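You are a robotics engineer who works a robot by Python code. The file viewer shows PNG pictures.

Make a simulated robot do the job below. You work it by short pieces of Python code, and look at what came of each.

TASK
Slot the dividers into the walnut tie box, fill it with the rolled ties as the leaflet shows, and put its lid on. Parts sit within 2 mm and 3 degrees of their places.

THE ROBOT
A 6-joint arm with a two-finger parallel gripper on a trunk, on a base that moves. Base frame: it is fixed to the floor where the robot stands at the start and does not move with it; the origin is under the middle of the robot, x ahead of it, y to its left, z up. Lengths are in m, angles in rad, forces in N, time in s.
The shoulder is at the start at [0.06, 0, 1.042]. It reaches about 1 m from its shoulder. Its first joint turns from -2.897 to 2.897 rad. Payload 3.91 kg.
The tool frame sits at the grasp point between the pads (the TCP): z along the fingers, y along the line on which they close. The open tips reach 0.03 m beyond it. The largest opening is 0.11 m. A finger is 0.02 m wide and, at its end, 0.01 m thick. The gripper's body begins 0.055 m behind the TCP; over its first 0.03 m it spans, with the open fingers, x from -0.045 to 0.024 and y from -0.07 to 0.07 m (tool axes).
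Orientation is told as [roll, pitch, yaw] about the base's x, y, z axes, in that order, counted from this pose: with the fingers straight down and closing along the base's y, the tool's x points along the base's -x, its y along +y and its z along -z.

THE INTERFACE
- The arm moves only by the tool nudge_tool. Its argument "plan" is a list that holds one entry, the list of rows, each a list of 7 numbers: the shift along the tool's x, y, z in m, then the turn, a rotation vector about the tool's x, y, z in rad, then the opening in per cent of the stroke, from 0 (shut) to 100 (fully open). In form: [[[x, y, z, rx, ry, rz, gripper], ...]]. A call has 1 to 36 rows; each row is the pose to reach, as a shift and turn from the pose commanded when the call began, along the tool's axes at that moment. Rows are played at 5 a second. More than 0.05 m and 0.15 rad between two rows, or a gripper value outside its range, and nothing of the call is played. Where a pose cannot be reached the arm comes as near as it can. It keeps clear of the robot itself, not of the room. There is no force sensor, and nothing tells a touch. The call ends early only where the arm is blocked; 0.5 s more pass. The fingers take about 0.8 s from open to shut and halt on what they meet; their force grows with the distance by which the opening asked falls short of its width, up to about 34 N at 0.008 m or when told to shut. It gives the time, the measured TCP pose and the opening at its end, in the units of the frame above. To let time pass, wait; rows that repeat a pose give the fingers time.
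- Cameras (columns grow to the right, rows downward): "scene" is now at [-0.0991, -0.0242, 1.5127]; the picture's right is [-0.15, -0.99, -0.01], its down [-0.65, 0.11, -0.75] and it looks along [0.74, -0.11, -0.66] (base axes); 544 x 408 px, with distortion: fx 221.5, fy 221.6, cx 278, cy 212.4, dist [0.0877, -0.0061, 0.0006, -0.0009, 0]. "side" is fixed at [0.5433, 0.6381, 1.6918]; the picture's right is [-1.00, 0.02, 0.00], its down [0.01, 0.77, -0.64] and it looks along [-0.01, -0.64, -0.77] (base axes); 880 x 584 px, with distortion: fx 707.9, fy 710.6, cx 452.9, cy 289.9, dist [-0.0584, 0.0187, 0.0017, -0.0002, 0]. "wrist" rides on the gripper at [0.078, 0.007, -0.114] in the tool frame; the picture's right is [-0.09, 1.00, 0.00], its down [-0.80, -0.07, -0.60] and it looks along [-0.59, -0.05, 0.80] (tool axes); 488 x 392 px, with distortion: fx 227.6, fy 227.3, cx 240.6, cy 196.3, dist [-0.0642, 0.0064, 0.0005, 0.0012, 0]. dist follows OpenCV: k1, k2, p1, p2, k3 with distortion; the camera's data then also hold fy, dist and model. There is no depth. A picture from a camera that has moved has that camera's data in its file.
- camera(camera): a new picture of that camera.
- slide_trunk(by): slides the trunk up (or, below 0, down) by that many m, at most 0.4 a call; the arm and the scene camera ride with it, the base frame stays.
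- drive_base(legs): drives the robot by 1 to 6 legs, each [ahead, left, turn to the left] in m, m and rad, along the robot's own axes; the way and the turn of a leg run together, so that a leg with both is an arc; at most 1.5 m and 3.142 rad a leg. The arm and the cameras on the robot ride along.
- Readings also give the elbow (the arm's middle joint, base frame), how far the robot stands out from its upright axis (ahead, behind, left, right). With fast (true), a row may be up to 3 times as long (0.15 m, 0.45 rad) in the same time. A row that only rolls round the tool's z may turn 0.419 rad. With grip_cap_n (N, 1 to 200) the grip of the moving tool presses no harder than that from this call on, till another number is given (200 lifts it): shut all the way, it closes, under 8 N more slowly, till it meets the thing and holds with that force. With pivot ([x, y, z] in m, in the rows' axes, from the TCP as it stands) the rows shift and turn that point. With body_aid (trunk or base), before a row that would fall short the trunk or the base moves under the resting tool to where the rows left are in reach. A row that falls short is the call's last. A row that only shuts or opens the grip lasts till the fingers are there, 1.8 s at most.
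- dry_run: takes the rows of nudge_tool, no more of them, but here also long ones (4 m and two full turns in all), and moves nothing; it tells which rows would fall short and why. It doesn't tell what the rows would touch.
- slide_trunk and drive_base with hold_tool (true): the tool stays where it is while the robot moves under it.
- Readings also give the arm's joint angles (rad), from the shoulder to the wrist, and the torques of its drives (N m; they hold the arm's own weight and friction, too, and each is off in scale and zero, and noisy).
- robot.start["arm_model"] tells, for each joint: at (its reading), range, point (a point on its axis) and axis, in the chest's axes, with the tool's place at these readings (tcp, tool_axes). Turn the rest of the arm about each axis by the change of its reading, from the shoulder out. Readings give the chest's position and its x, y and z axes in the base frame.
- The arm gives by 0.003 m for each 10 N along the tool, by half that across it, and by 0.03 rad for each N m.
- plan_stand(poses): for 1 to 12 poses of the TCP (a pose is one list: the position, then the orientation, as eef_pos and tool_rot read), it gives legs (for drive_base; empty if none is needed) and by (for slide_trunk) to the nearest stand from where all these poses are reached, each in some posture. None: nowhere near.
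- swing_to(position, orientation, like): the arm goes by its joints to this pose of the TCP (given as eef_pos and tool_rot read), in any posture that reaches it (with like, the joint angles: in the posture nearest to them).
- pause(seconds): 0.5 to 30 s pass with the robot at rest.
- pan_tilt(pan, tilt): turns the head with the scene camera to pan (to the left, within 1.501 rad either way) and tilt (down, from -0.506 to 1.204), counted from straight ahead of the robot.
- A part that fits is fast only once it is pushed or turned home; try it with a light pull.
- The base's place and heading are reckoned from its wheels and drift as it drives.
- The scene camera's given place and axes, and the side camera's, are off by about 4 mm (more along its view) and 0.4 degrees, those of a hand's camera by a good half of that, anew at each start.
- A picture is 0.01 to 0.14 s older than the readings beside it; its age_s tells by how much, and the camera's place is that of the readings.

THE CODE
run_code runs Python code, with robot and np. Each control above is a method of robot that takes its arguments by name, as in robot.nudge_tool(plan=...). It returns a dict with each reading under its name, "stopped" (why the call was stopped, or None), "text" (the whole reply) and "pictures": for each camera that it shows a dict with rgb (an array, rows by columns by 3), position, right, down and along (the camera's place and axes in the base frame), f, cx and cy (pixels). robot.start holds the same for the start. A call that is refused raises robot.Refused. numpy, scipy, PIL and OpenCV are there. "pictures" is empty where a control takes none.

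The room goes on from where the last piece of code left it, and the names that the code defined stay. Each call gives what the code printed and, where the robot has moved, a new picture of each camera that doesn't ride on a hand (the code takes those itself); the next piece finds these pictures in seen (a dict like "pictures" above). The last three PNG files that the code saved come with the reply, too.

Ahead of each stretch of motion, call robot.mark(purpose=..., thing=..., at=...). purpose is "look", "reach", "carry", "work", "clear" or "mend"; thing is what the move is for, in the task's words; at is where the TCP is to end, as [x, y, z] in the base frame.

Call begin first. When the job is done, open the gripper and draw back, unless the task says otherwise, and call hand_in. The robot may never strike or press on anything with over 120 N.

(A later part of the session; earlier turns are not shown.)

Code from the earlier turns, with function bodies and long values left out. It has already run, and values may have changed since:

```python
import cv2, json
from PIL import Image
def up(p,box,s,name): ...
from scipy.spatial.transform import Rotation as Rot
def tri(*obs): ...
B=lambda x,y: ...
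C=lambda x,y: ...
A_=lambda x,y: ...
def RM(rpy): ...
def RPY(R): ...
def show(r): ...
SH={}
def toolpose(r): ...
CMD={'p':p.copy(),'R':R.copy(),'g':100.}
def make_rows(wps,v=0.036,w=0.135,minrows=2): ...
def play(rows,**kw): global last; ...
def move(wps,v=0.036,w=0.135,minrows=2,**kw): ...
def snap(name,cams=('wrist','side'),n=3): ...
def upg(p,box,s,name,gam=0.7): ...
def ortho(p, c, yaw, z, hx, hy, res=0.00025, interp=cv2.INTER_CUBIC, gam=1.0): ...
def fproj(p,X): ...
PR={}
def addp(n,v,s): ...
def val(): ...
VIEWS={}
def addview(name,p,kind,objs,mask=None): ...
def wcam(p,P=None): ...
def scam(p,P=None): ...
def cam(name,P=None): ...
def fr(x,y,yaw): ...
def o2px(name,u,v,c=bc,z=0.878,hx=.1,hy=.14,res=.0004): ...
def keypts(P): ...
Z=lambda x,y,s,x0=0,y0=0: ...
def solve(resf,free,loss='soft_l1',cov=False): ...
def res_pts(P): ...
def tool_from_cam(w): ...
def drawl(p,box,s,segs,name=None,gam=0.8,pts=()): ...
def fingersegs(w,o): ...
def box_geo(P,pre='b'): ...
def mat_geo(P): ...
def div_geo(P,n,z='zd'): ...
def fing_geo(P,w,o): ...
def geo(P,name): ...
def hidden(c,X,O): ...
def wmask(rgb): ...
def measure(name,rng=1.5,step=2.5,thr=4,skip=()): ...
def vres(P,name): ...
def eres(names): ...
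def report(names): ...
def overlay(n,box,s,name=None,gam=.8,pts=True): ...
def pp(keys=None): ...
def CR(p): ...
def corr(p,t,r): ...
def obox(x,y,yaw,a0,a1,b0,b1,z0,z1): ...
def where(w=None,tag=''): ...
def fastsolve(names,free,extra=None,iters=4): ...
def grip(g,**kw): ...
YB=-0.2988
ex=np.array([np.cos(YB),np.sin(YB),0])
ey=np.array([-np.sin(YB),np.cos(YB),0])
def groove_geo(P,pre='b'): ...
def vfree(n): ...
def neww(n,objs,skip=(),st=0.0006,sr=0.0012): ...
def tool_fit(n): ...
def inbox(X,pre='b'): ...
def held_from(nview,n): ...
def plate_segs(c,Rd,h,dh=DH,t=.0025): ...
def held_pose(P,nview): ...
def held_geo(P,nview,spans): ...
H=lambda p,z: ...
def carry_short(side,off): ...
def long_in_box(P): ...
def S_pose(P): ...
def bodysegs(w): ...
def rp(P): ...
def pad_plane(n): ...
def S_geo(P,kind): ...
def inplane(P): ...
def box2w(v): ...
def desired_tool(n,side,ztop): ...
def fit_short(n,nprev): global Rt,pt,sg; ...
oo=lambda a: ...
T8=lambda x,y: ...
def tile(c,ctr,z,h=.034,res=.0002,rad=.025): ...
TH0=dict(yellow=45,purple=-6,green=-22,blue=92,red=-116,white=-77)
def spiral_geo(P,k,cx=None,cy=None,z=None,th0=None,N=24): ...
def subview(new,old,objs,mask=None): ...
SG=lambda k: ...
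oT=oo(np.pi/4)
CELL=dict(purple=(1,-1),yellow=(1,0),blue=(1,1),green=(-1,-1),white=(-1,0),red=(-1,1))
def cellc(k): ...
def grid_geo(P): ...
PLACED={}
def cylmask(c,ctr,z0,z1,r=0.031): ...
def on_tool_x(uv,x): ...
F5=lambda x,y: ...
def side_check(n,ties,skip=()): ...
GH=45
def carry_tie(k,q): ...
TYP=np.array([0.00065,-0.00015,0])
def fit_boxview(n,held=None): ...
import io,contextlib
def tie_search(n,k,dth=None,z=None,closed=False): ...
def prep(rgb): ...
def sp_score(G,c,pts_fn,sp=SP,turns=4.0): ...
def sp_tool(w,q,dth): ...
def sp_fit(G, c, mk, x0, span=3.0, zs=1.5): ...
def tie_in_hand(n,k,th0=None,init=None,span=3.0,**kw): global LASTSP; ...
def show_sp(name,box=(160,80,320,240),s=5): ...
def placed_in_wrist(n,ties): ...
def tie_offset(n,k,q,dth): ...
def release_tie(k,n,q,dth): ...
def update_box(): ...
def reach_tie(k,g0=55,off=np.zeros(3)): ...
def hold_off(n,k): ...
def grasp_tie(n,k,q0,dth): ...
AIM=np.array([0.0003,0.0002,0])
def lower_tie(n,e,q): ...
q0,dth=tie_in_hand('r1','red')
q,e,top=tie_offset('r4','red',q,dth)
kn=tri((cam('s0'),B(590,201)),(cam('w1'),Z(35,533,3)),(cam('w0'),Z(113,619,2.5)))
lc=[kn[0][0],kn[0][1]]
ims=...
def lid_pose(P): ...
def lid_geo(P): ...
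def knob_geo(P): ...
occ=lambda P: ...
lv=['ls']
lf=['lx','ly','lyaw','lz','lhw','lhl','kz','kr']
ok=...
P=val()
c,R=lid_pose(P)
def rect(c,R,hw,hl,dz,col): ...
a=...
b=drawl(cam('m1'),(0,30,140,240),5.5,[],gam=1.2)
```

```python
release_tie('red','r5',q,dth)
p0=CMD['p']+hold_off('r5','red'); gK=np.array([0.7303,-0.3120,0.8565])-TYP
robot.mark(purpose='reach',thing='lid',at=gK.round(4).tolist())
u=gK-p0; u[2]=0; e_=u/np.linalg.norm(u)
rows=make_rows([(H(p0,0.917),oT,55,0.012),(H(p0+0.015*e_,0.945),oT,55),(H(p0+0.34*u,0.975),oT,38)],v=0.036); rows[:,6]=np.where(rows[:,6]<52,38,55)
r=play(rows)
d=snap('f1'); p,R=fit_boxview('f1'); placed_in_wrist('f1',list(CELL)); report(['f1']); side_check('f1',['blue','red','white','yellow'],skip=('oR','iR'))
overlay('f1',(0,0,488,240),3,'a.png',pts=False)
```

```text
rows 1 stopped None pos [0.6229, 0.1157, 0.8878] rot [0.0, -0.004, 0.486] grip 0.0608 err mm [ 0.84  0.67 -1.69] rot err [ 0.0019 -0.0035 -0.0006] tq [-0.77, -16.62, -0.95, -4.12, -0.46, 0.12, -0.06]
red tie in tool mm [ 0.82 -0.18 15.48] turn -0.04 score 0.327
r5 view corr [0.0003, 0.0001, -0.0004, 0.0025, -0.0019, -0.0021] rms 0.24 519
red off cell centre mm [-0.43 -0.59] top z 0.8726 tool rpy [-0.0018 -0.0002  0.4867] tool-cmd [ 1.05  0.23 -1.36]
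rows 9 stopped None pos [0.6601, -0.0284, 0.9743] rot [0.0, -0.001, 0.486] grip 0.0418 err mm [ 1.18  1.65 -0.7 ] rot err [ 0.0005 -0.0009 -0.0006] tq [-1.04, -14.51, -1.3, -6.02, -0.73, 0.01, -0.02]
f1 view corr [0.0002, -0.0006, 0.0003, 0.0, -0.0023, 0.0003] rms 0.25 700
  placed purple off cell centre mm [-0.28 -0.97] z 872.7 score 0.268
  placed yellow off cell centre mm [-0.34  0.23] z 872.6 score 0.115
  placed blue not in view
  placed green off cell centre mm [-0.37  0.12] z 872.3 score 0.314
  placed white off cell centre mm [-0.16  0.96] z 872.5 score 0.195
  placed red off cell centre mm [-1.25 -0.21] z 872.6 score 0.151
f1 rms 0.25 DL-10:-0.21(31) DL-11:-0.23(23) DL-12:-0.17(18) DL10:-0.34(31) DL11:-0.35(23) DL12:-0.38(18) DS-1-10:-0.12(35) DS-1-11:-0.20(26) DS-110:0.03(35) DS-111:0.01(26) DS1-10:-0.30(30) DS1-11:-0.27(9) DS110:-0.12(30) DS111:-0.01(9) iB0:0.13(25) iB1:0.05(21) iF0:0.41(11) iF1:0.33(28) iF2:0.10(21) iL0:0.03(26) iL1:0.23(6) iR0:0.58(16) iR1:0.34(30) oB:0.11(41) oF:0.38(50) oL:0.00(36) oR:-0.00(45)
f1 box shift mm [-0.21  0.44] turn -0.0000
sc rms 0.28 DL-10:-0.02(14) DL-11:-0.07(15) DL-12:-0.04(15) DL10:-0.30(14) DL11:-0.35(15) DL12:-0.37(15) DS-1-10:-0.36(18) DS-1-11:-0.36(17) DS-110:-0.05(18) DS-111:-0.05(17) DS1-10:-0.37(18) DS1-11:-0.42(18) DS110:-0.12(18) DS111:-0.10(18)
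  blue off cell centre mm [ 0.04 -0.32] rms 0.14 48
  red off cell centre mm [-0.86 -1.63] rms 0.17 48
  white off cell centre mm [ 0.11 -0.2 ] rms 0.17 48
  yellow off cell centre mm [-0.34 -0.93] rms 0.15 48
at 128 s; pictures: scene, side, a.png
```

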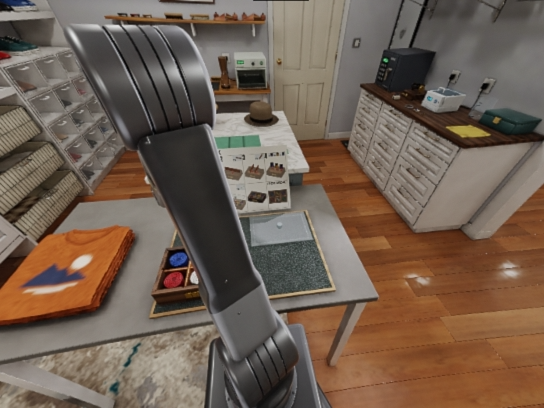

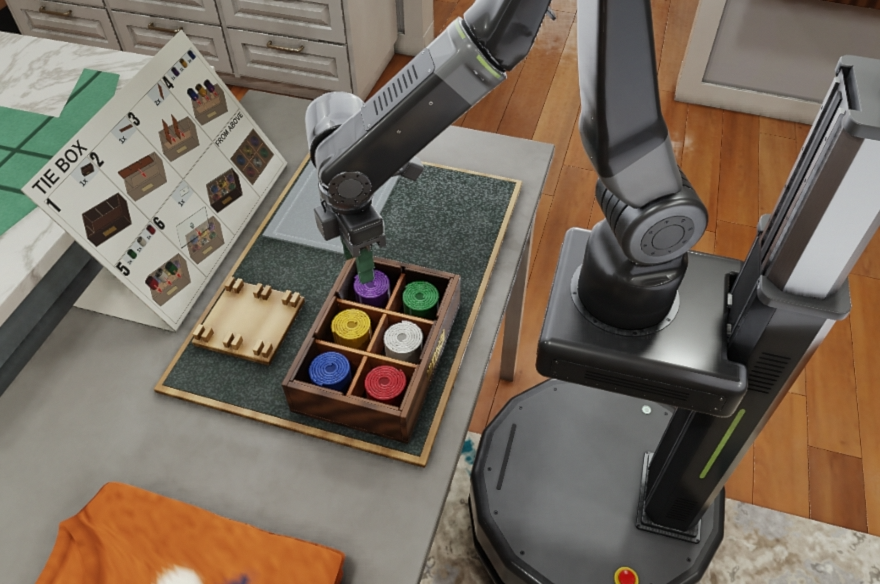

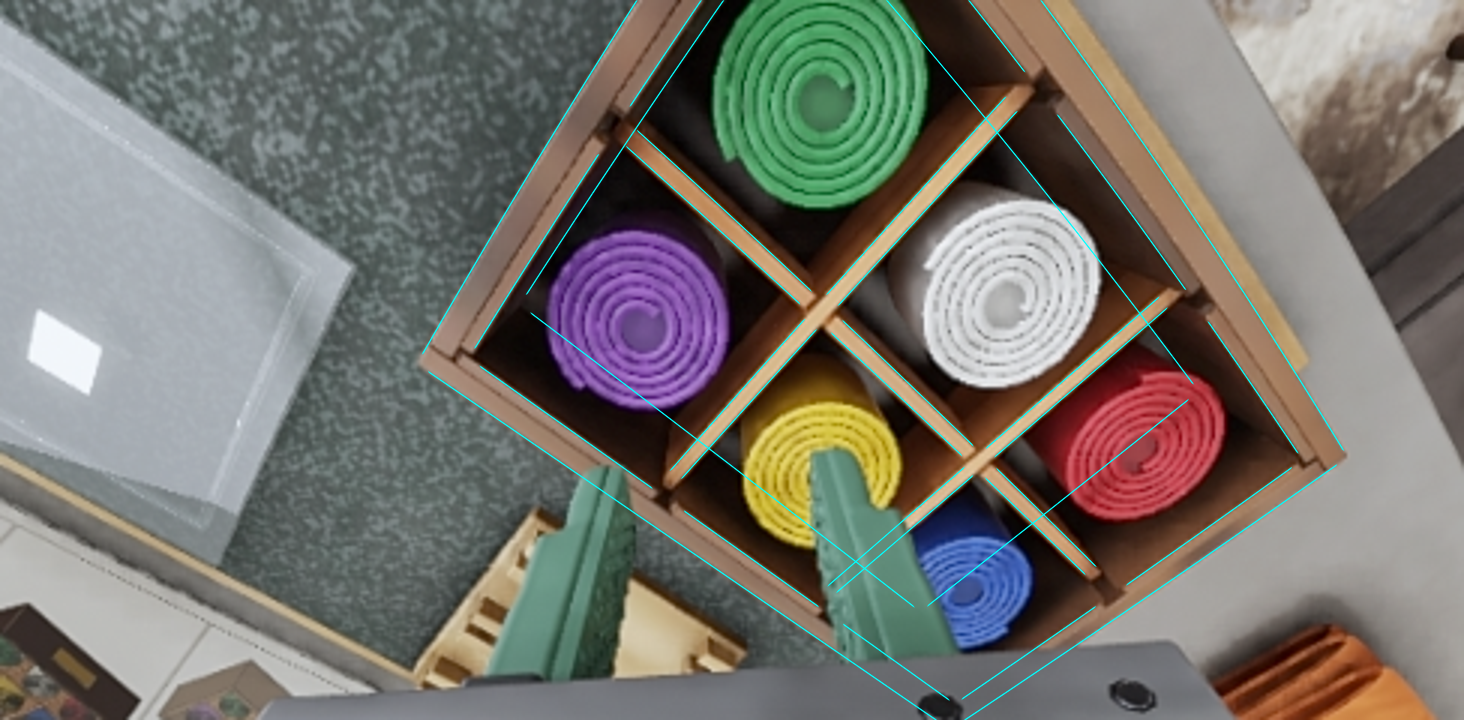

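```python
def spiral_obs(n,k,z=0.8727):
    c=cam(n); G=prep(c['rgb']); P=dict(val()); P.update(BOXAT[n]); a,b=CELL[k]; f=fr(P['bx'],P['by'],P['byaw']); cc=f(a*.0395,b*.079,0)
    mk=lambda x:(lambda r,a:np.c_[cc[0]+x[0]/1e3+r*np.cos(a+x[3]),cc[1]+x[1]/1e3+r*np.sin(a+x[3]),np.full(len(r),x[2]/1e3)])
    x,s=sp_fit(G,c,mk,np.array([0,0,z*1e3,YB+np.radians(TH0[k])]),2.25,0.02)
    Rb=Rot.from_euler('z',-P['byaw']).as_matrix(); dv=Rb@(H(cc,z)-c['position'])
    return (Rb@x[:3])[:2],dv[:2]/-dv[2],s
update_box(); BOXAT={}; OBS=[]
keepP=dict(PLACED)
for n,ks in (('b5',['blue','yellow']),('g5',['green']),('h3',['green','purple']),('h5',['white','green','purple']),('r3',['white','yellow']),('r5',['red','white','yellow']),('f1',['purple','green','white','red'])):
    # each view is located on the box itself, so that small shifts of the box drop out
    w=SH[n]['wrist']; p,R=tool_from_cam(w)
    with contextlib.redirect_stdout(io.StringIO()): fit_boxview(n,None if n=='f1' else np.array([0,0,0.017]))
    BOXAT[n]={k:PR[k][0] for k in ('bx','by','byaw')}
    for k in ks:
        e_,dv,s=spiral_obs(n,k); OBS.append((n,k,e_,dv)); print(n,k,np.round(e_,2),np.round(dv,2),round(s,2))
ks=list(CELL); A=[];b_=[]
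for n,k,e_,dv in OBS:
    for i in (0,1):
        row=np.zeros(13); row[2*ks.index(k)+i]=1; row[12]=dv[i]; A.append(row); b_.append(e_[i])
x,res,*_=np.linalg.lstsq(np.array(A),np.array(b_),rcond=None)
print('dz',x[12],'rms',np.sqrt(res/len(b_)))
for i,k in enumerate(ks): print(k,np.round(x[2*i:2*i+2],2),round(float(np.hypot(*x[2*i:2*i+2])),2))
```

```text
b5 blue [0.18 0.82] [0.44 0.38] 0.34
b5 yellow [ 0.18 -0.07] [ 0.44 -0.21] 0.29
g5 green [0.24 0.1 ] [0.44 0.38] 0.37
h3 green [ 0.32 -0.61] [ 0.37 -0.17] 0.34
h3 purple [ 0.69 -1.3 ] [ 0.87 -0.17] 0.25
h5 white [0.65 0.73] [0.45 0.38] 0.28
h5 green [ 0.46 -0.51] [ 0.45 -0.21] 0.34
h5 purple [ 1.08 -1.28] [ 1.05 -0.21] 0.26
r3 white [ 0.63 -0.12] [ 0.38 -0.18] 0.27
r3 yellow [ 0.65 -0.68] [ 0.87 -0.18] 0.18
r5 red [-0.67 -0.77] [0.46 0.39] 0.33
r5 white [0.51 0.23] [ 0.46 -0.22] 0.28
r5 yellow [ 0.52 -0.43] [ 1.07 -0.22] 0.2
f1 purple [-0.26 -0.96] [0.28 0.09] 0.27
f1 green [-0.32  0.07] [-0.08  0.09] 0.31
f1 white [-0.13  0.86] [-0.08  0.46] 0.2
f1 red [-1.25 -0.29] [-0.08  0.82] 0.15
dz 1.2334999635326458 rms [0.1349]
purple [-0.4  -1.06] 1.14
yellow [-0.53 -0.14] 0.55
blue [-0.37  0.35] 0.51
green [-0.19 -0.27] 0.33
white [0.04 0.29] 0.29
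red [-1.2  -1.28] 1.75
at 128 s; pictures: none, as the robot has not moved
```

```python
del PLACED['red']
t=H(cellc('red')-0.0005*ex-0.0005*ey-np.array([0.0008,0.0004,0]),0.919); p0=CMD['p'].copy()
robot.mark(purpose='mend',thing='red tie',at=H(t,0.891).round(4).tolist())
rows=make_rows([(H(p0+0.9*(t-p0),0.942),oT,55),(t,oT,55,0.012)],v=0.034); rows[:,6]=55
r=play(rows)
d=snap('n1'); p,R=fit_boxview('n1'); placed_in_wrist('n1',['red'])
tb=inbox(p)-inbox(cellc('red')); print('tool in cell',tb*1e3,(p-CMD['p'])*1e3)
err=H(p-CMD['p'],0); p1=cellc('red')-0.0004*ex-0.0004*ey-(0.5*TYP+0.5*err)
assert np.linalg.norm(tb[:2])<0.003
r=move([(H(p1,0.905),oT,55,0.009),(H(p1,0.8905),oT,55,0.007)])
dthr=YB+np.radians(TH0['red'])-oT[2]
d=snap('n2'); q,e,top=tie_offset('n2','red',np.array([0.001,0,0.0175]),dthr)
print('tool in cell',(inbox(tool_fit('n2')[0])-inbox(cellc('red')))*1e3)
overlay('n2',(0,0,488,240),3,'a.png',pts=False)
```

```text
rows 8 stopped None pos [0.6217, 0.1144, 0.9191] rot [0.0, -0.001, 0.486] grip 0.0609 err mm [ 0.01 -0.47  0.1 ] rot err [ 0.0005 -0.0009 -0.0006] tq [-0.92, -14.82, -0.95, -5.18, -0.65, 0.09, 0.01]
n1 view corr [-0.0, -0.0002, 0.0008, 0.0009, -0.0014, 0.0004] rms 0.24 643
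  placed red off cell centre mm [-0.87 -1.04] z 872.8 score 0.290
tool in cell [ -0.5431  -0.5684 919.4729] [0.7375 0.3494 0.4729]
rows 5 stopped None pos [0.6221, 0.1163, 0.8893] rot [0.0, 0.001, 0.486] grip 0.0609 err mm [ 0.17  1.07 -1.2 ] rot err [-0.0005  0.0009 -0.0006] tq [-1.15, -16.64, -1.16, -3.94, -0.61, -0.03, 0.01]
red tie in tool mm [ 1.15 -0.89 17.4 ] turn 0.04 score 0.319
n2 view corr [0.0012, 0.0003, 0.0002, 0.0031, -0.001, 0.0006] rms 0.28 527
red off cell centre mm [-0.84 -0.93] top z 0.8733 tool rpy [-0.0017  0.0035  0.486 ] tool-cmd [0.82 1.19 0.18]
tool in cell [ -0.6019   0.6734 890.679 ]
at 132 s; pictures: scene, side, a.png
```

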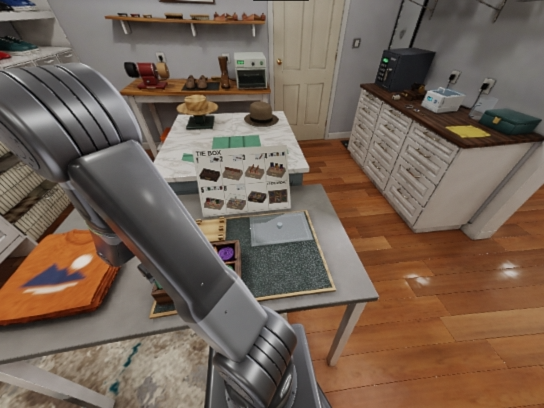

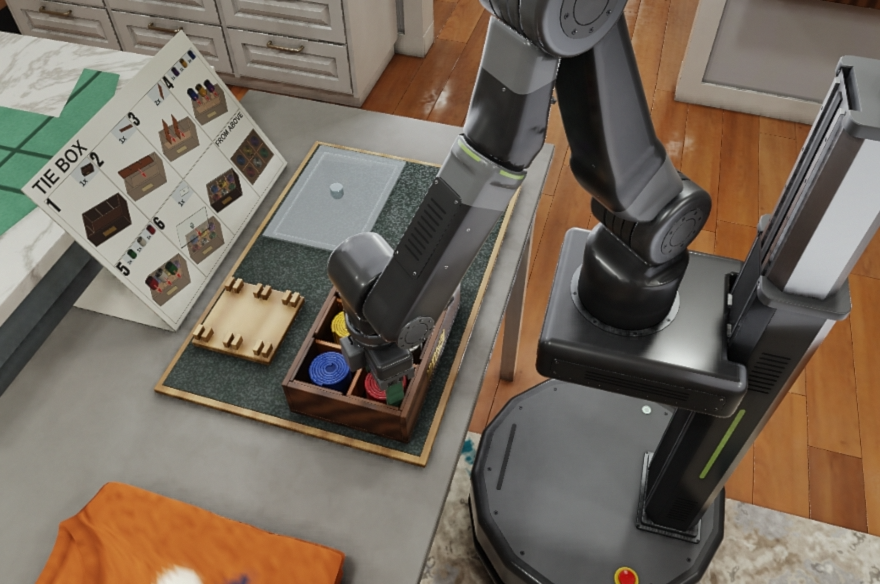

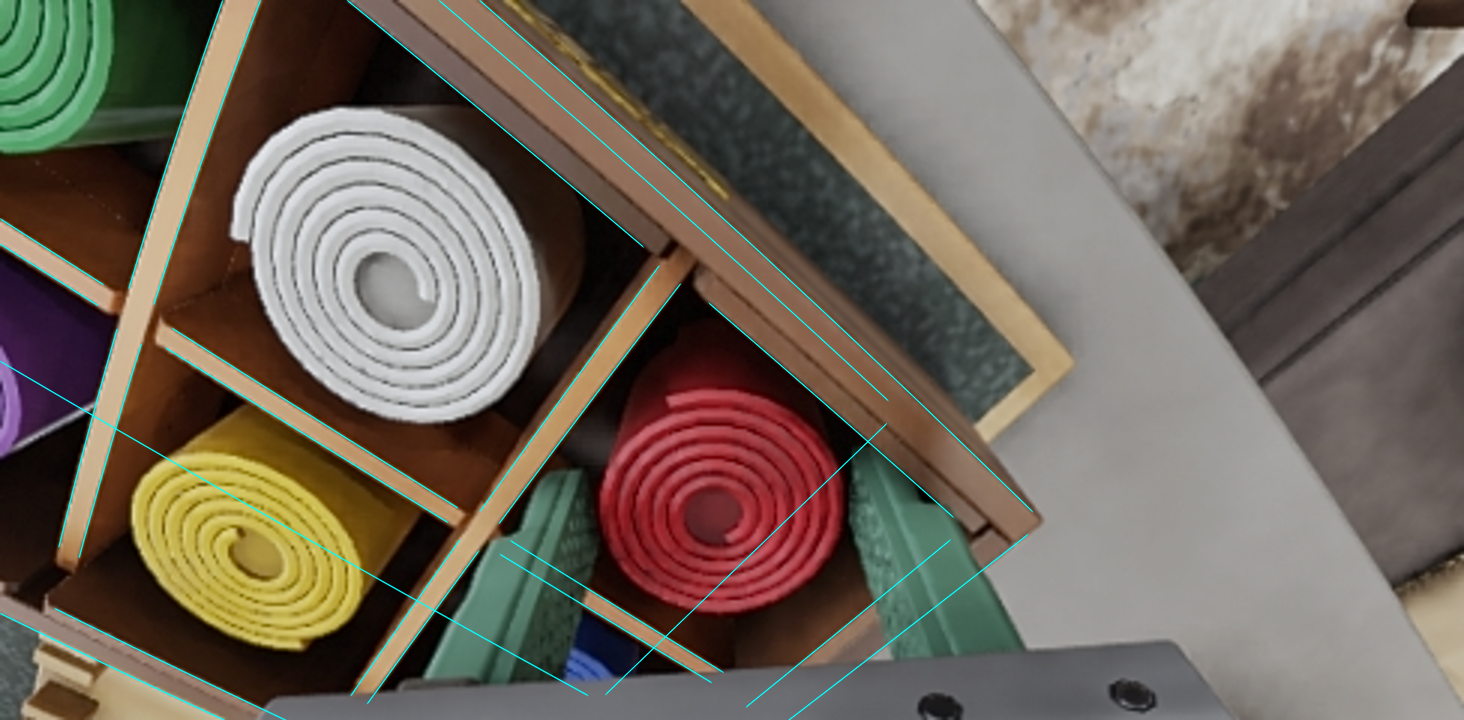

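```python
r=play([[0.0009,0,0,0,0,0,GH],[0.0009,0,0,0,0,0,GH]])
d=snap('n3',cams=('wrist',)); q,e,top=tie_offset('n3','red',np.array([0.0004,0,0.0175]),dthr)
AIM=np.array([0.00045,0.0004,0]); dv=-(e-AIM)
p1=CMD['p']+dv[0]*ex+dv[1]*ey; z0=CMD['p'][2]
r=play(np.c_[(np.array([H(CMD['p']+0.6*(p1-CMD['p']),z0+0.0015),H(p1,z0+0.0015),H(p1,z0+0.0003)])-CMD['p'])@CMD['R'],np.zeros((3,3)),np.full(3,GH)])
d=snap('n4',cams=('wrist',)); q,e,top=tie_offset('n4','red',q,dthr)
```

```text
rows 2 stopped None pos [0.6198, 0.1149, 0.8902] rot [0.005, -0.003, 0.486] grip 0.0547 err mm [-1.33  0.09 -0.3 ] rot err [ 0.0058 -0.0003 -0.0006] tq [-0.67, -16.55, -0.88, -4.05, -0.5, -0.1, -0.06]
red tie in tool mm [ 1.22 -0.29 16.94] turn 0.04 score 0.315
n3 view corr [-0.0003, -0.0003, 0.0009, 0.002, -0.0023, -0.0006] rms 0.25 560
red off cell centre mm [-1.79 -1.74] top z 0.8735 tool rpy [ 0.0036 -0.0006  0.4862] tool-cmd [ 0.76  0.33 -0.05]
rows 3 stopped None pos [0.6245, 0.118, 0.8909] rot [0.003, -0.003, 0.486] grip 0.0547 err mm [0.6 1.8 0.1] rot err [ 0.0041 -0.0013 -0.0006] tq [-0.75, -16.36, -1.03, -4.48, -0.54, -0.12, -0.05]
red tie in tool mm [ 1.34 -0.27 16.73] turn 0.06 score 0.318
n4 view corr [-0.0015, -0.0004, 0.0008, 0.002, -0.0028, -0.0003] rms 0.25 546
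red off cell centre mm [0.61 0.97] top z 0.8737 tool rpy [0.0028 0.0005 0.4856] tool-cmd [ 1.23  0.91 -0.32]
at 134 s; pictures: scene, side
```

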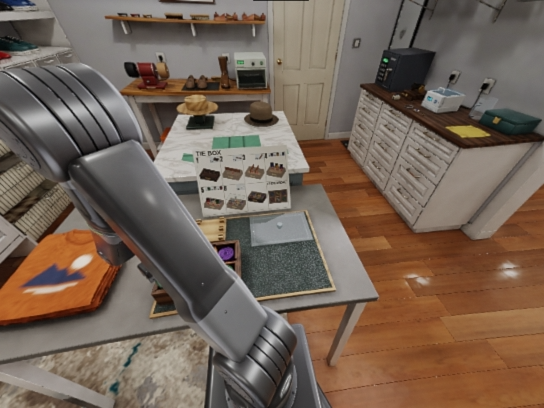

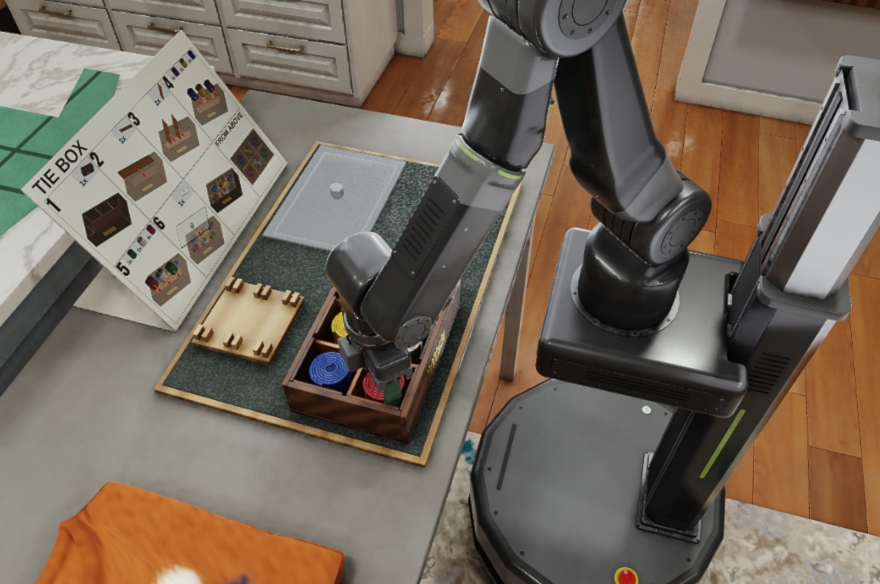

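```python
robot.mark(purpose='clear',thing='red tie',at=H(CMD['p'],0.92).round(4).tolist())
s=CMD['R'].T@(-0.0003*ex-0.0004*ey)
r=play([np.r_[s,0,0,0,GH],np.r_[s,0,0,0,55]])
d=snap('n5',cams=('wrist','side')); q,e,top=tie_offset('n5','red',q,dthr); print('tool in cell',(inbox(tool_fit('n5')[0])-inbox(cellc('red')))*1e3)
BOXAT['n5']={k:PR[k][0] for k in ('bx','by','byaw')}
for k in ('red','white','yellow'):
    e_,dv,s_=spiral_obs('n5',k); print(k,np.round(e_-1.23*dv,2))
```

```text
rows 2 stopped None pos [0.6234, 0.1169, 0.8913] rot [0.003, -0.002, 0.486] grip 0.0605 err mm [-0.09  1.    0.5 ] rot err [ 0.0036 -0.0004 -0.0006] tq [-0.9, -16.06, -0.79, -4.48, -0.52, 0.02, -0.04]
red tie in tool mm [ 1.81  0.4  17.01] turn 0.10 score 0.317
n5 view corr [-0.0018, -0.0004, 0.0007, 0.0018, -0.0028, -0.0005] rms 0.24 540
red off cell centre mm [-0.08  0.24] top z 0.8735 tool rpy [0.0023 0.001  0.4858] tool-cmd [ 1.5   0.37 -0.32]
tool in cell [  1.5861   1.2006 890.4777]
red [-0.42 -0.12]
white [-0.03  0.54]
yellow [-0.69 -0.16]
at 135 s; pictures: scene, side
```

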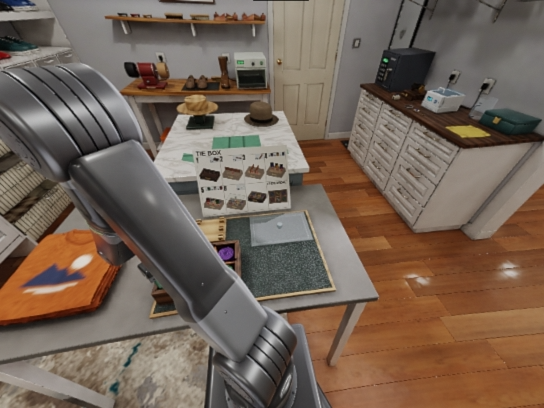

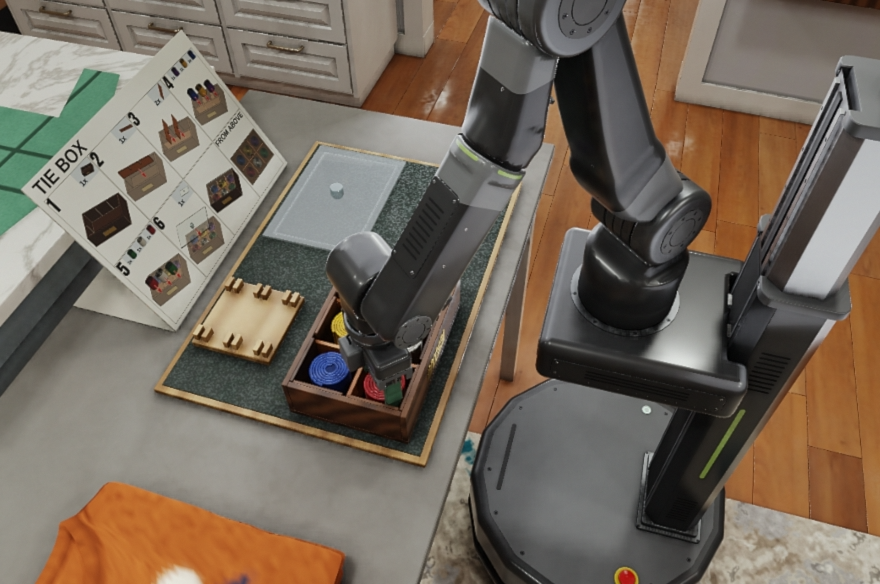

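```python
PLACED['red']=top.copy()
p0=CMD['p']-0.0009*ex-0.0007*ey; u=gK-p0; u[2]=0; e_=u/np.linalg.norm(u)
robot.mark(purpose='reach',thing='lid',at=gK.round(4).tolist())
rows=make_rows([(H(p0,0.894),oT,55,0.004),(H(p0,0.917),oT,55,0.012),(H(p0+0.015*e_,0.943),oT,55),(H(p0+0.5*u,0.955),oT,38),(H(gK-0.02*e_,0.91),oT,38),(H(gK,0.882),oT,38,0.02),(gK,oT,38,0.008)],v=0.04); rows[:,6]=np.where(rows[:,6]<52,38,55)
r=play(rows)
d=snap('k1'); where(d['wrist']); side_check('k1',list(CELL))
addview('k1',d['wrist'],'w',[lid_geo,knob_geo],wmask(d['wrist']['rgb']))
overlay('k1',(0,0,488,240),3,'a.png',pts=False); up(d['side'],(250,100,490,450),3.5,'b.png')
```

```text
rows 20 stopped None pos [0.7292, -0.312, 0.8553] rot [0.0, -0.005, 0.487] grip 0.0417 err mm [-0.45 -0.15 -1.2 ] rot err [ 0.0023 -0.0044  0.0004] tq [-1.26, -23.03, -1.16, -5.3, -0.76, 0.0, 0.02]
 tool by cam [ 0.7289 -0.3108  0.8565] [ 0.0023 -0.0017  0.4861] minus cmd mm [-0.72  1.06  0.02] rot [ 0.0028 -0.0004 -0.0005]
k1 box shift mm [-0.09  0.28] turn 0.0007
sc rms 0.27 DL-10:0.01(14) DL-11:-0.05(15) DL-12:-0.05(15) DL10:-0.27(14) DL11:-0.38(15) DL12:-0.38(15) DS-1-10:-0.33(18) DS-1-11:-0.36(17) DS-110:-0.06(18) DS-111:-0.07(17) DS1-10:-0.38(18) DS1-11:-0.37(18) DS110:-0.11(18) DS111:-0.12(18)
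  purple off cell centre mm [-0.09 -1.8 ] rms 0.21 47
  yellow off cell centre mm [-0.19 -1.11] rms 0.15 48
  blue off cell centre mm [ 0.06 -0.38] rms 0.17 48
  green off cell centre mm [ 0.04 -0.97] rms 0.14 48
  white off cell centre mm [ 0.27 -0.39] rms 0.18 48
  red off cell centre mm [ 0.18 -0.58] rms 0.15 48
at 140 s; pictures: scene, side, a.png, b.png
```

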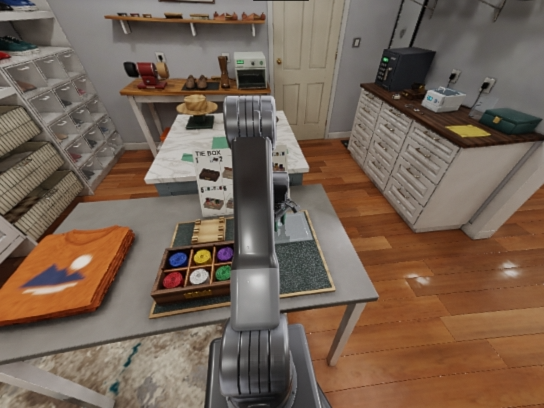

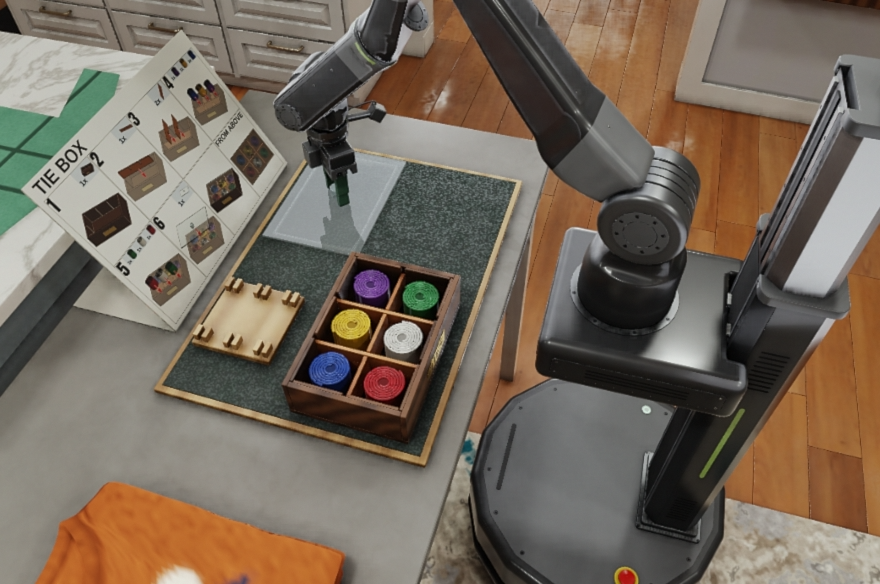

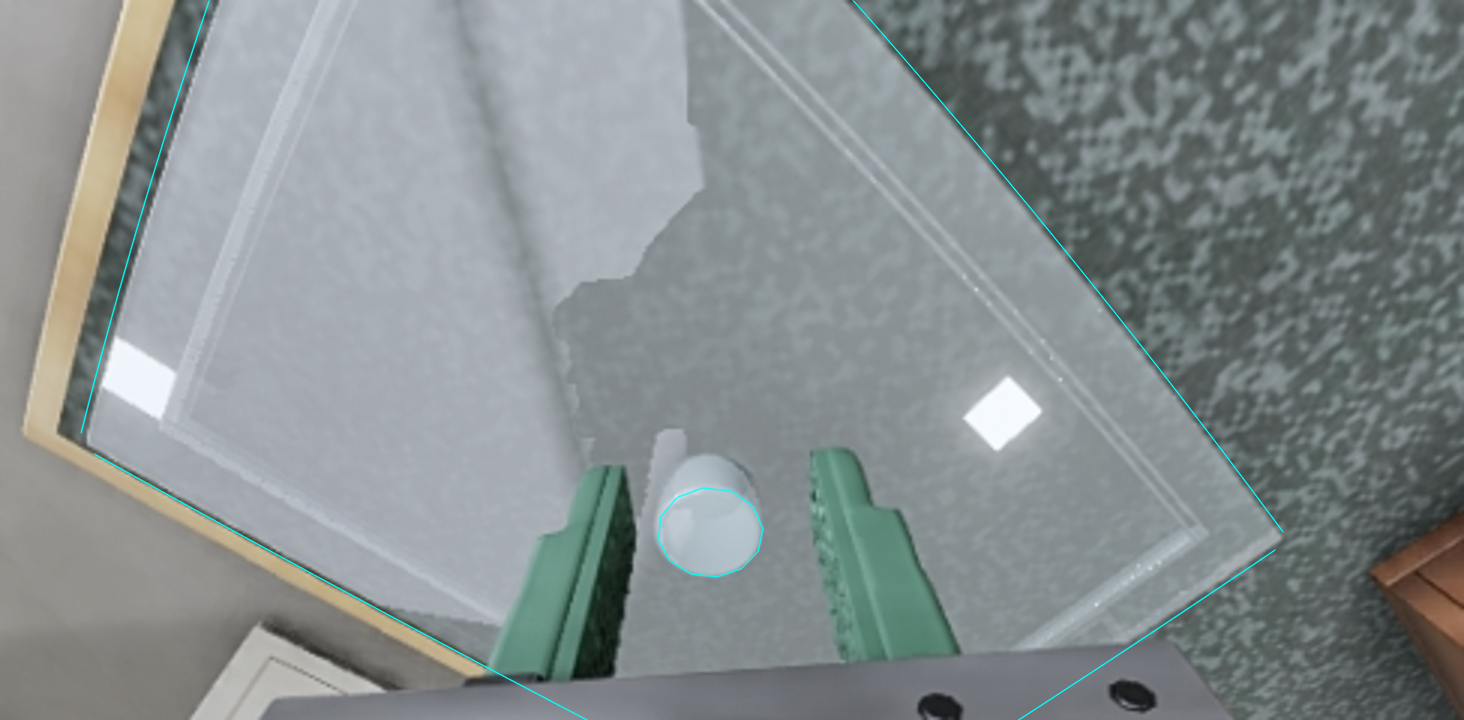

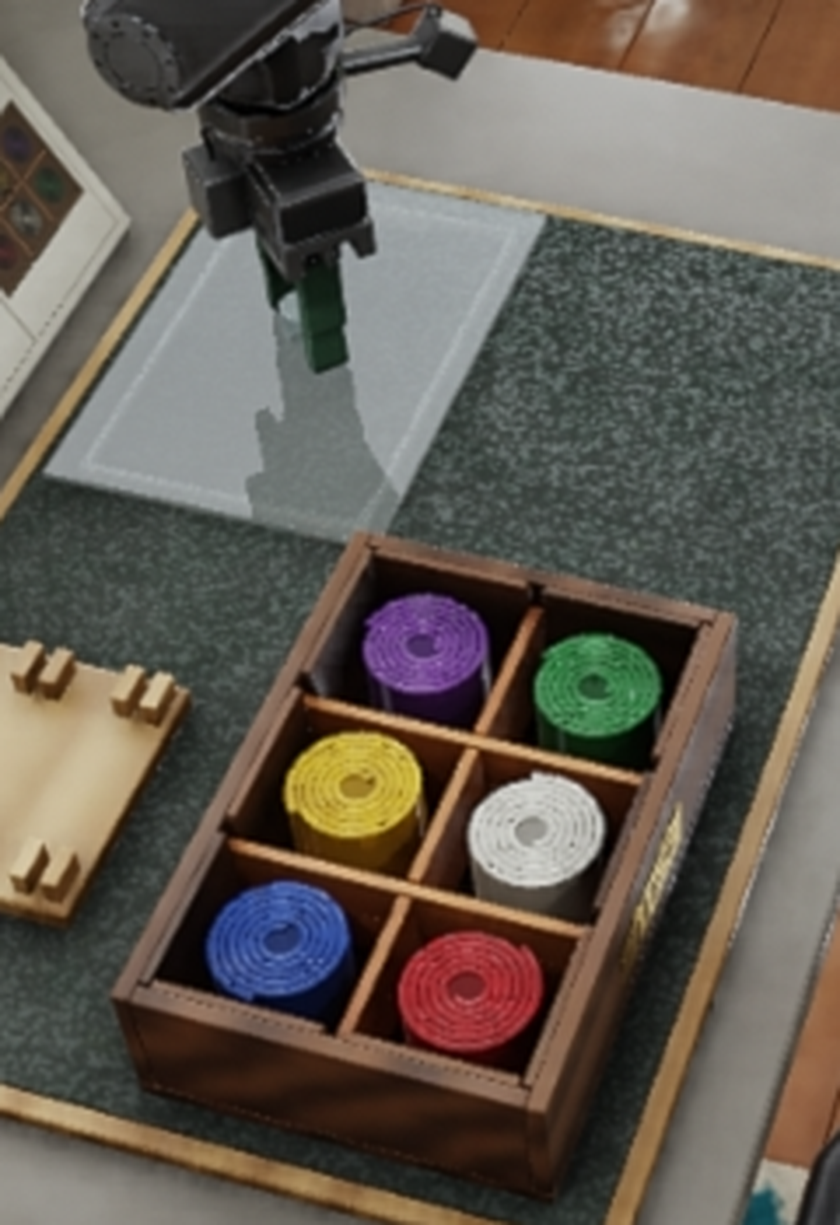

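```python
update_box()
for i in range(3): PR[f'k1t{i}'][2]=0.0008; PR[f'k1r{i}'][2]=0.0015
VIEWS['ls']['skip']=('lR',)
PR['lhl'][0]=0.1272; PR['ly'][0]+=0.001
for rng in (3.5,2,1.2):
    measure('k1',rng,thr=2)
    for n in ok: measure(n,1.2,thr=2)
    sg=fastsolve(ok+['k1'],lf+vfree('k1'),iters=3)
pp(lf+vfree('k1')); report(['k1','ls'])
p,R=tool_fit('k1'); P=val(); print('knob in tool',R.T@(np.array([P['lx'],P['ly'],P['kz']])-p),'plate',R.T@(np.array([P['lx'],P['ly'],P['lz']])-p))
c,Rl=lid_pose(P)
segs=[s for s in rect(c,Rl,P['lhw'],P['lhl'],0,(0,255,255))]
drawl(cam('k1'),(0,0,488,240),3,segs+list(knob_geo(P)[0].values()),'a.png')
a=drawl(cam('k1'),(330,110,440,220),7,[],gam=1.4); b=drawl(cam('k1'),(330,110,440,220),7,segs+rect(c,Rl,.0755,.115,-.004,(255,0,0))+rect(c,Rl,.0755,.115,0.811-P['lz'],(255,255,0)),gam=1.4)
a2=drawl(cam('k1'),(10,70,120,180),7,[],gam=1.6); b2=drawl(cam('k1'),(10,70,120,180),7,segs+rect(c,Rl,.0755,.115,-.004,(255,0,0))+rect(c,Rl,.0755,.115,0.811-P['lz'],(255,255,0)),gam=1.6)
Image.fromarray(np.vstack([np.hstack([a,b]),np.hstack([a2,b2])])).save('b.png')
```

```text
lx=0.7305(0.1) ly=-0.3121(0.2) lyaw=-0.2981(0.9) lz=0.8236(0.2) lhw=0.0880(0.1) lhl=0.1274(0.2) kz=0.8445(0.2) kr=0.0116(0.1) k1t0=0.0009(0.3) k1t1=0.0009(0.2) k1t2=-0.0012(0.3) k1r0=0.0011(1.3) k1r1=-0.0000(0.9) k1r2=-0.0000(1.0)
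k1 rms 0.51 K00:0.04(3) K01:-0.02(3) K02:0.06(3) K03:0.12(3) K04:0.02(3) K05:-0.62(3) K06:-0.75(1) K07:-0.39(3) K08:-0.51(2) K09:-0.70(3) K10:0.00(3) K11:0.13(3) lB0:-1.05(56) lF0:0.04(23) lF1:-0.02(59) lL0:0.07(18) lR0:0.08(16) lR1:0.01(45)
ls rms 0.35 K00:0.52(2) K01:0.26(2) K02:0.25(2) K03:-0.11(2) K04:0.09(2) K05:0.43(2) K06:0.32(2) K07:0.24(2) K08:-0.09(2) K09:-0.18(2) K10:-0.32(2) K11:-0.33(2) lB0:0.04(19) lB1:0.15(22) lF0:0.26(19) lF1:0.29(20) lL0:0.47(16) lL1:0.47(18)
knob in tool [-0.0008 -0.0028  0.0135] plate [-0.0008 -0.0028  0.0343]
at 140 s; pictures: a.png, b.png
```

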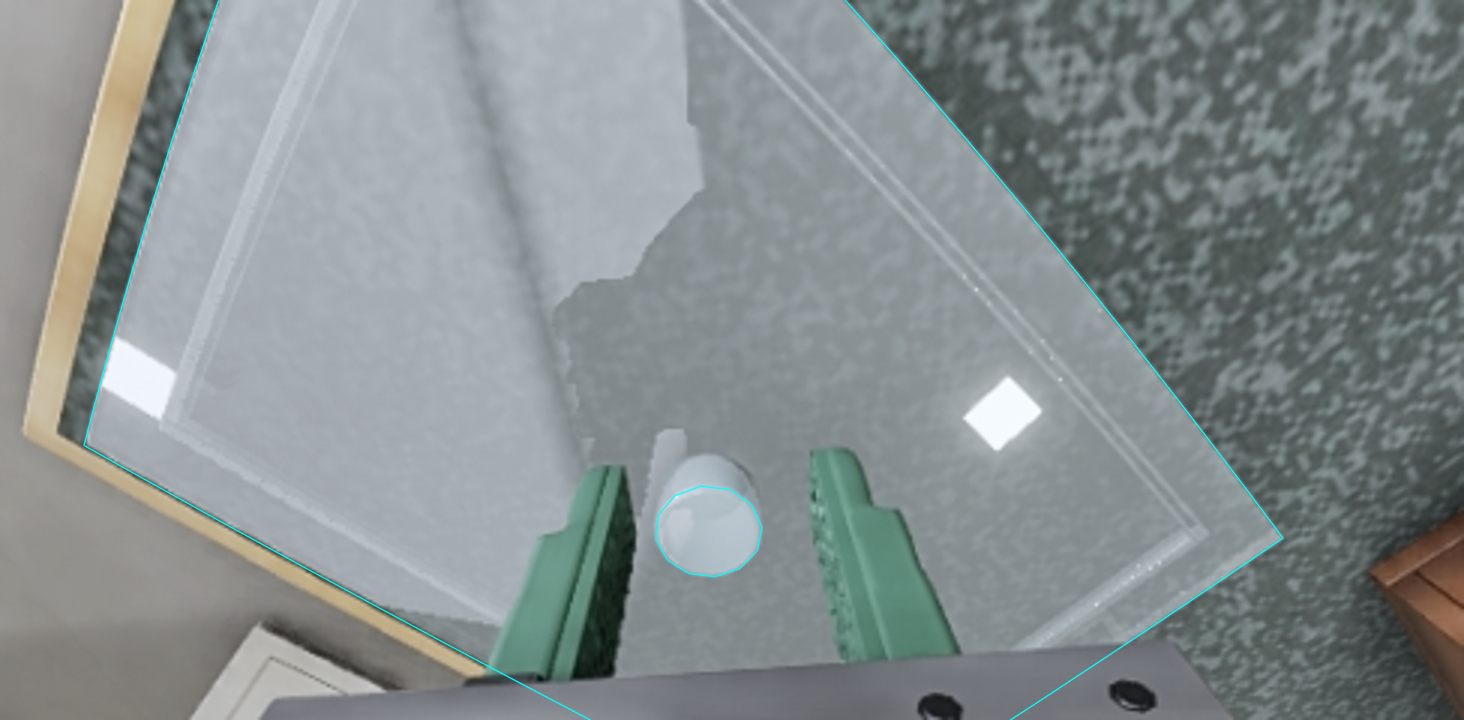

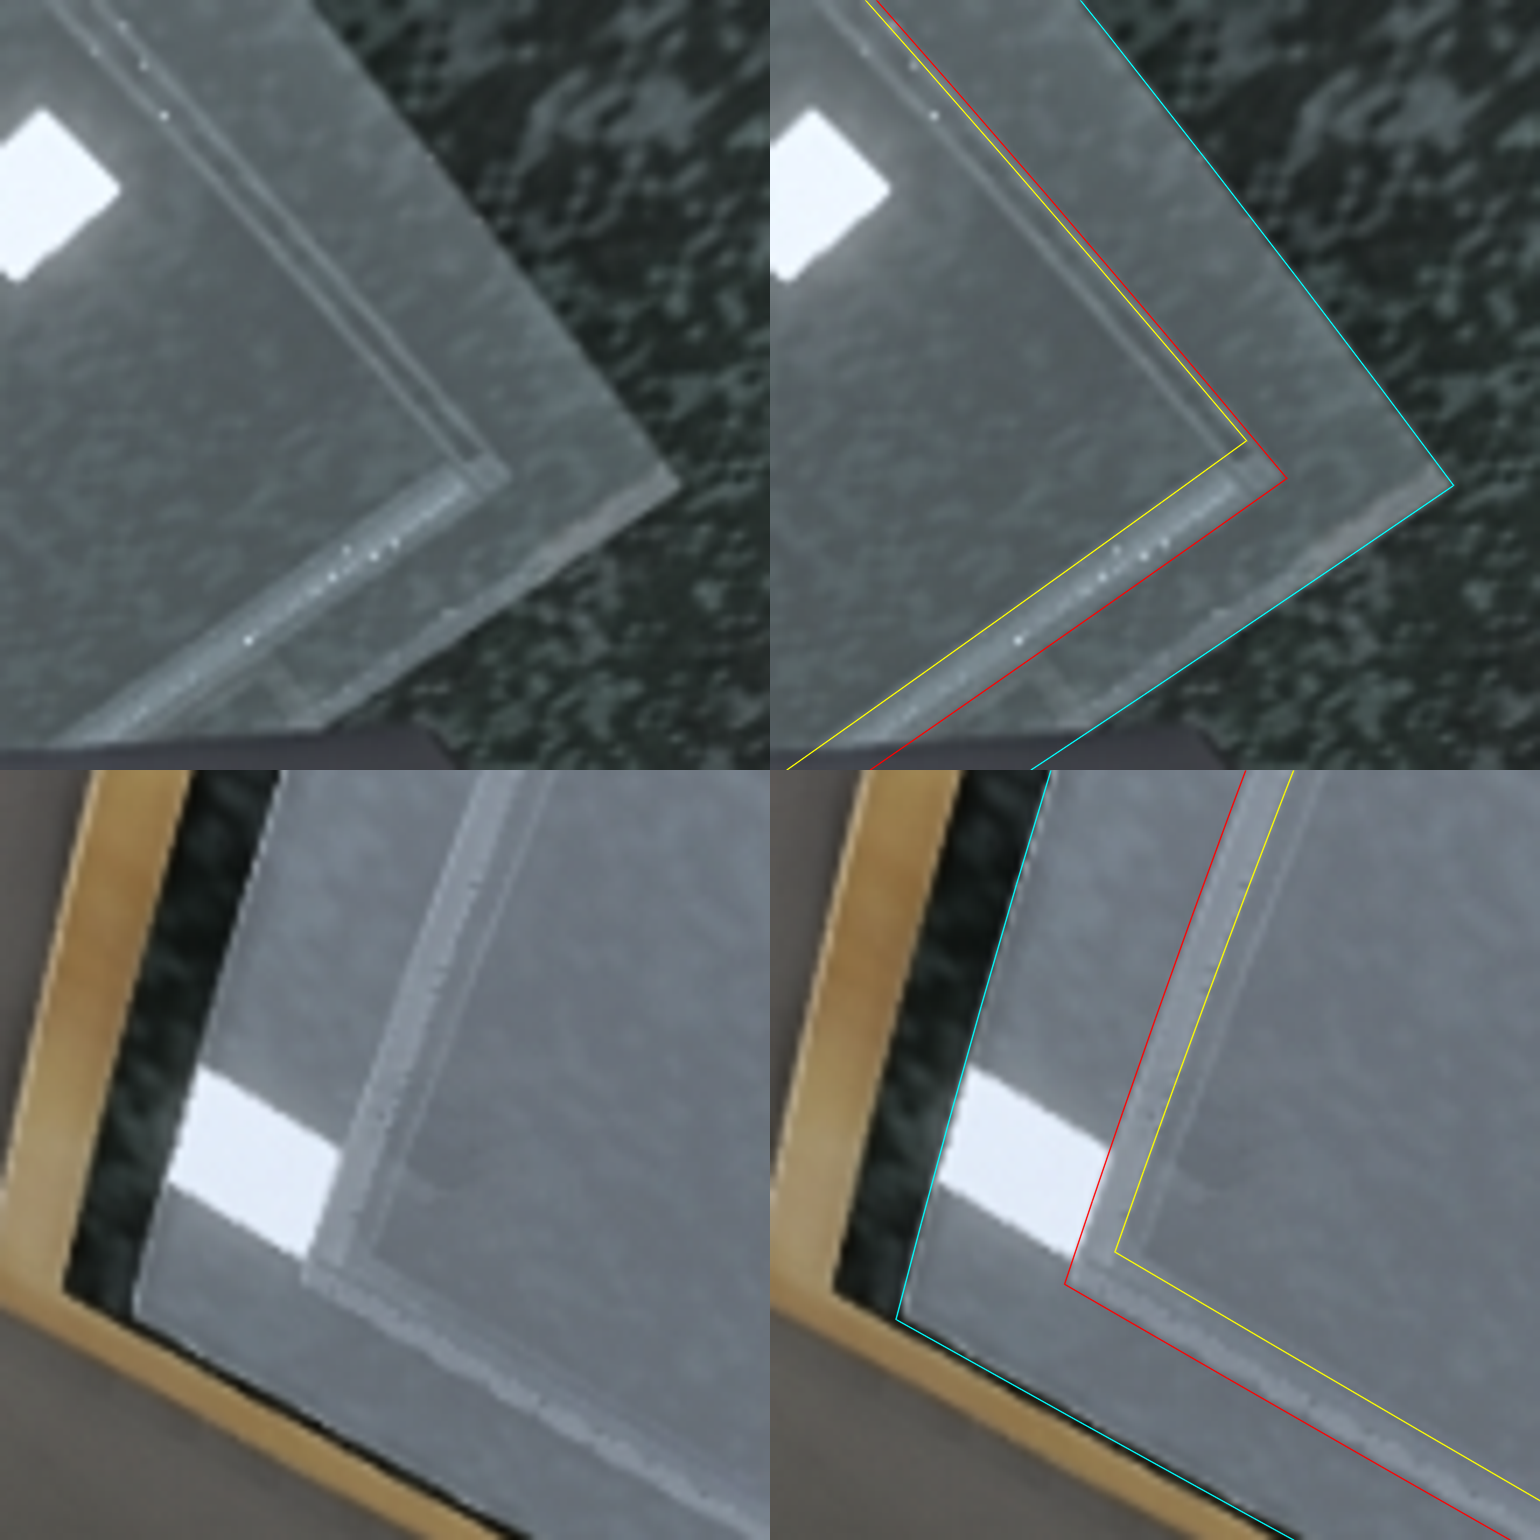

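```python
s=[-0.0007,-0.0024,0.0012]
r=play([s+[0,0,0,38],s+[0,0,0,0],s+[0,0,0,0]])
assert 0.019<r['grip_width']<0.025
d=snap('k2'); where(d['wrist'])
PR['lhw'][:]=[0.0877,0.0877,0.0003]; PR['lhl'][:]=[0.1273,0.1273,0.0003]
def lid_in_hand(n,init=None,rngs=(3,2,1.2),skip=(),free_tilt=False):
    w=SH[n]['wrist']; p,R=tool_from_cam(w)
    if init is None: init=(np.array([0,0,0.0335]),R.T@Rot.from_euler('z',PR['lyaw'][0]).as_matrix())
    for a,v,s_ in zip('xyzabc',np.r_[init[0],0,0,0],(.002,.002,.002,.01 if free_tilt else .002,.01 if free_tilt else .002,.02)): addp('j'+a,v,s_)
    def pose(P): return np.array([P['jx'],P['jy'],P['jz']]),init[1]@cv2.Rodrigues(np.array([P['ja'],P['jb'],P['jc']]))[0]
    def g(P):
        c,Rl=pose(P); c=p+R@c; Rl=R@Rl; f=lambda a,b,z=0:c+Rl@np.array([a,b,z]); hw,hl=P['lhw'],P['lhl']; E={}
        for s,n_,m in ((1,'B','L'),(-1,'F','R')):
            for j,(a,b) in enumerate(((-1,0),(0,1))):
                E[f'l{n_}{j}']=(f(s*hw,a*(hl-.004)),f(s*hw,b*(hl-.004))); E[f'l{m}{j}']=(f(a*(hw-.004),s*hl),f(b*(hw-.004),s*hl))
        return E,[]
    addview(n+'l',w,'w',[g],wmask(w['rgb'])); VIEWS[n+'l']['skip']=skip
    for rng in rngs: measure(n+'l',rng,thr=2); s_=fastsolve([n+'l'],['j'+a for a in 'xyzabc'],iters=3)
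    report([n+'l']); c,Rl=pose(val()); print('lid in tool mm',np.round(c*1e3,2),'turn',np.round([PR['j'+a][0] for a in 'abc'],4)); return c,Rl
LH=lid_in_hand('k2',skip=('lB',))
p,R=tool_from_cam(d['wrist']); Rl=R@LH[1]; dyaw=PR['byaw'][0]-np.arctan2(Rl[1,0],Rl[0,0]); print('dyaw',dyaw)
oL=oo(np.pi/4+dyaw+ (RPY(R)[2]-oT[2])*0.5); p0=CMD['p'].copy()
t=H(box2w([0,0,0])-RM(oL)@np.array([LH[0][0],LH[0][1],0])-TYP,0.940); u=t-p0; u[2]=0; e_=u/np.linalg.norm(u)
robot.mark(purpose='carry',thing='lid',at=H(t,0.921).round(4).tolist())
r=move([(H(p0,0.885),oT,0,0.014),(H(p0+0.012*e_,0.945),oT,0),(H(p0+0.5*u,0.975),oL,0),(H(t-0.012*e_,0.962),oL,0),(t,oL,0,0.009)],v=0.032)
d=snap('k3'); where(d['wrist'])
up(d['wrist'],(0,0,488,240),3,'a.png'); up(d['side'],(260,200,490,450),4.5,'b.png')
```

```text
rows 3 stopped None pos [0.7313, -0.3133, 0.8545] rot [0.002, -0.003, 0.487] grip 0.0229 err mm [-0.09  0.34 -0.8 ] rot err [ 0.0032 -0.0017  0.0004] tq [-1.55, -23.31, -1.04, -5.76, -0.96, -0.12, 0.06]
 tool by cam [ 0.732  -0.3132  0.8547] [ 0.0014 -0.0015  0.4865] minus cmd mm [ 0.65  0.48 -0.59] rot [ 0.0019 -0.0007 -0.0001]
k2l rms 0.14 lF0:-0.01(22) lF1:0.06(59) lL0:-0.00(18) lR0:0.05(14) lR1:-0.08(45)
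lid in tool mm [-0.14  0.1  32.75] turn [ 0.0002 -0.0004 -0.0006]
dyaw -0.0033571257192051562
rows 19 stopped None pos [0.6367, 0.0295, 0.9386] rot [0.002, -0.003, 0.487] grip 0.0229 err mm [ 0.08  0.79 -1.4 ] rot err [ 0.0032 -0.0017  0.0038] tq [-1.42, -14.93, -1.14, -5.56, -0.84, -0.08, 0.02]
 tool by cam [0.6362 0.0285 0.9392] [0.001  0.0003 0.487 ] minus cmd mm [-0.45 -0.17 -0.83] rot [0.0008 0.0007 0.0038]
at 146 s; pictures: scene, side, a.png, b.png
```

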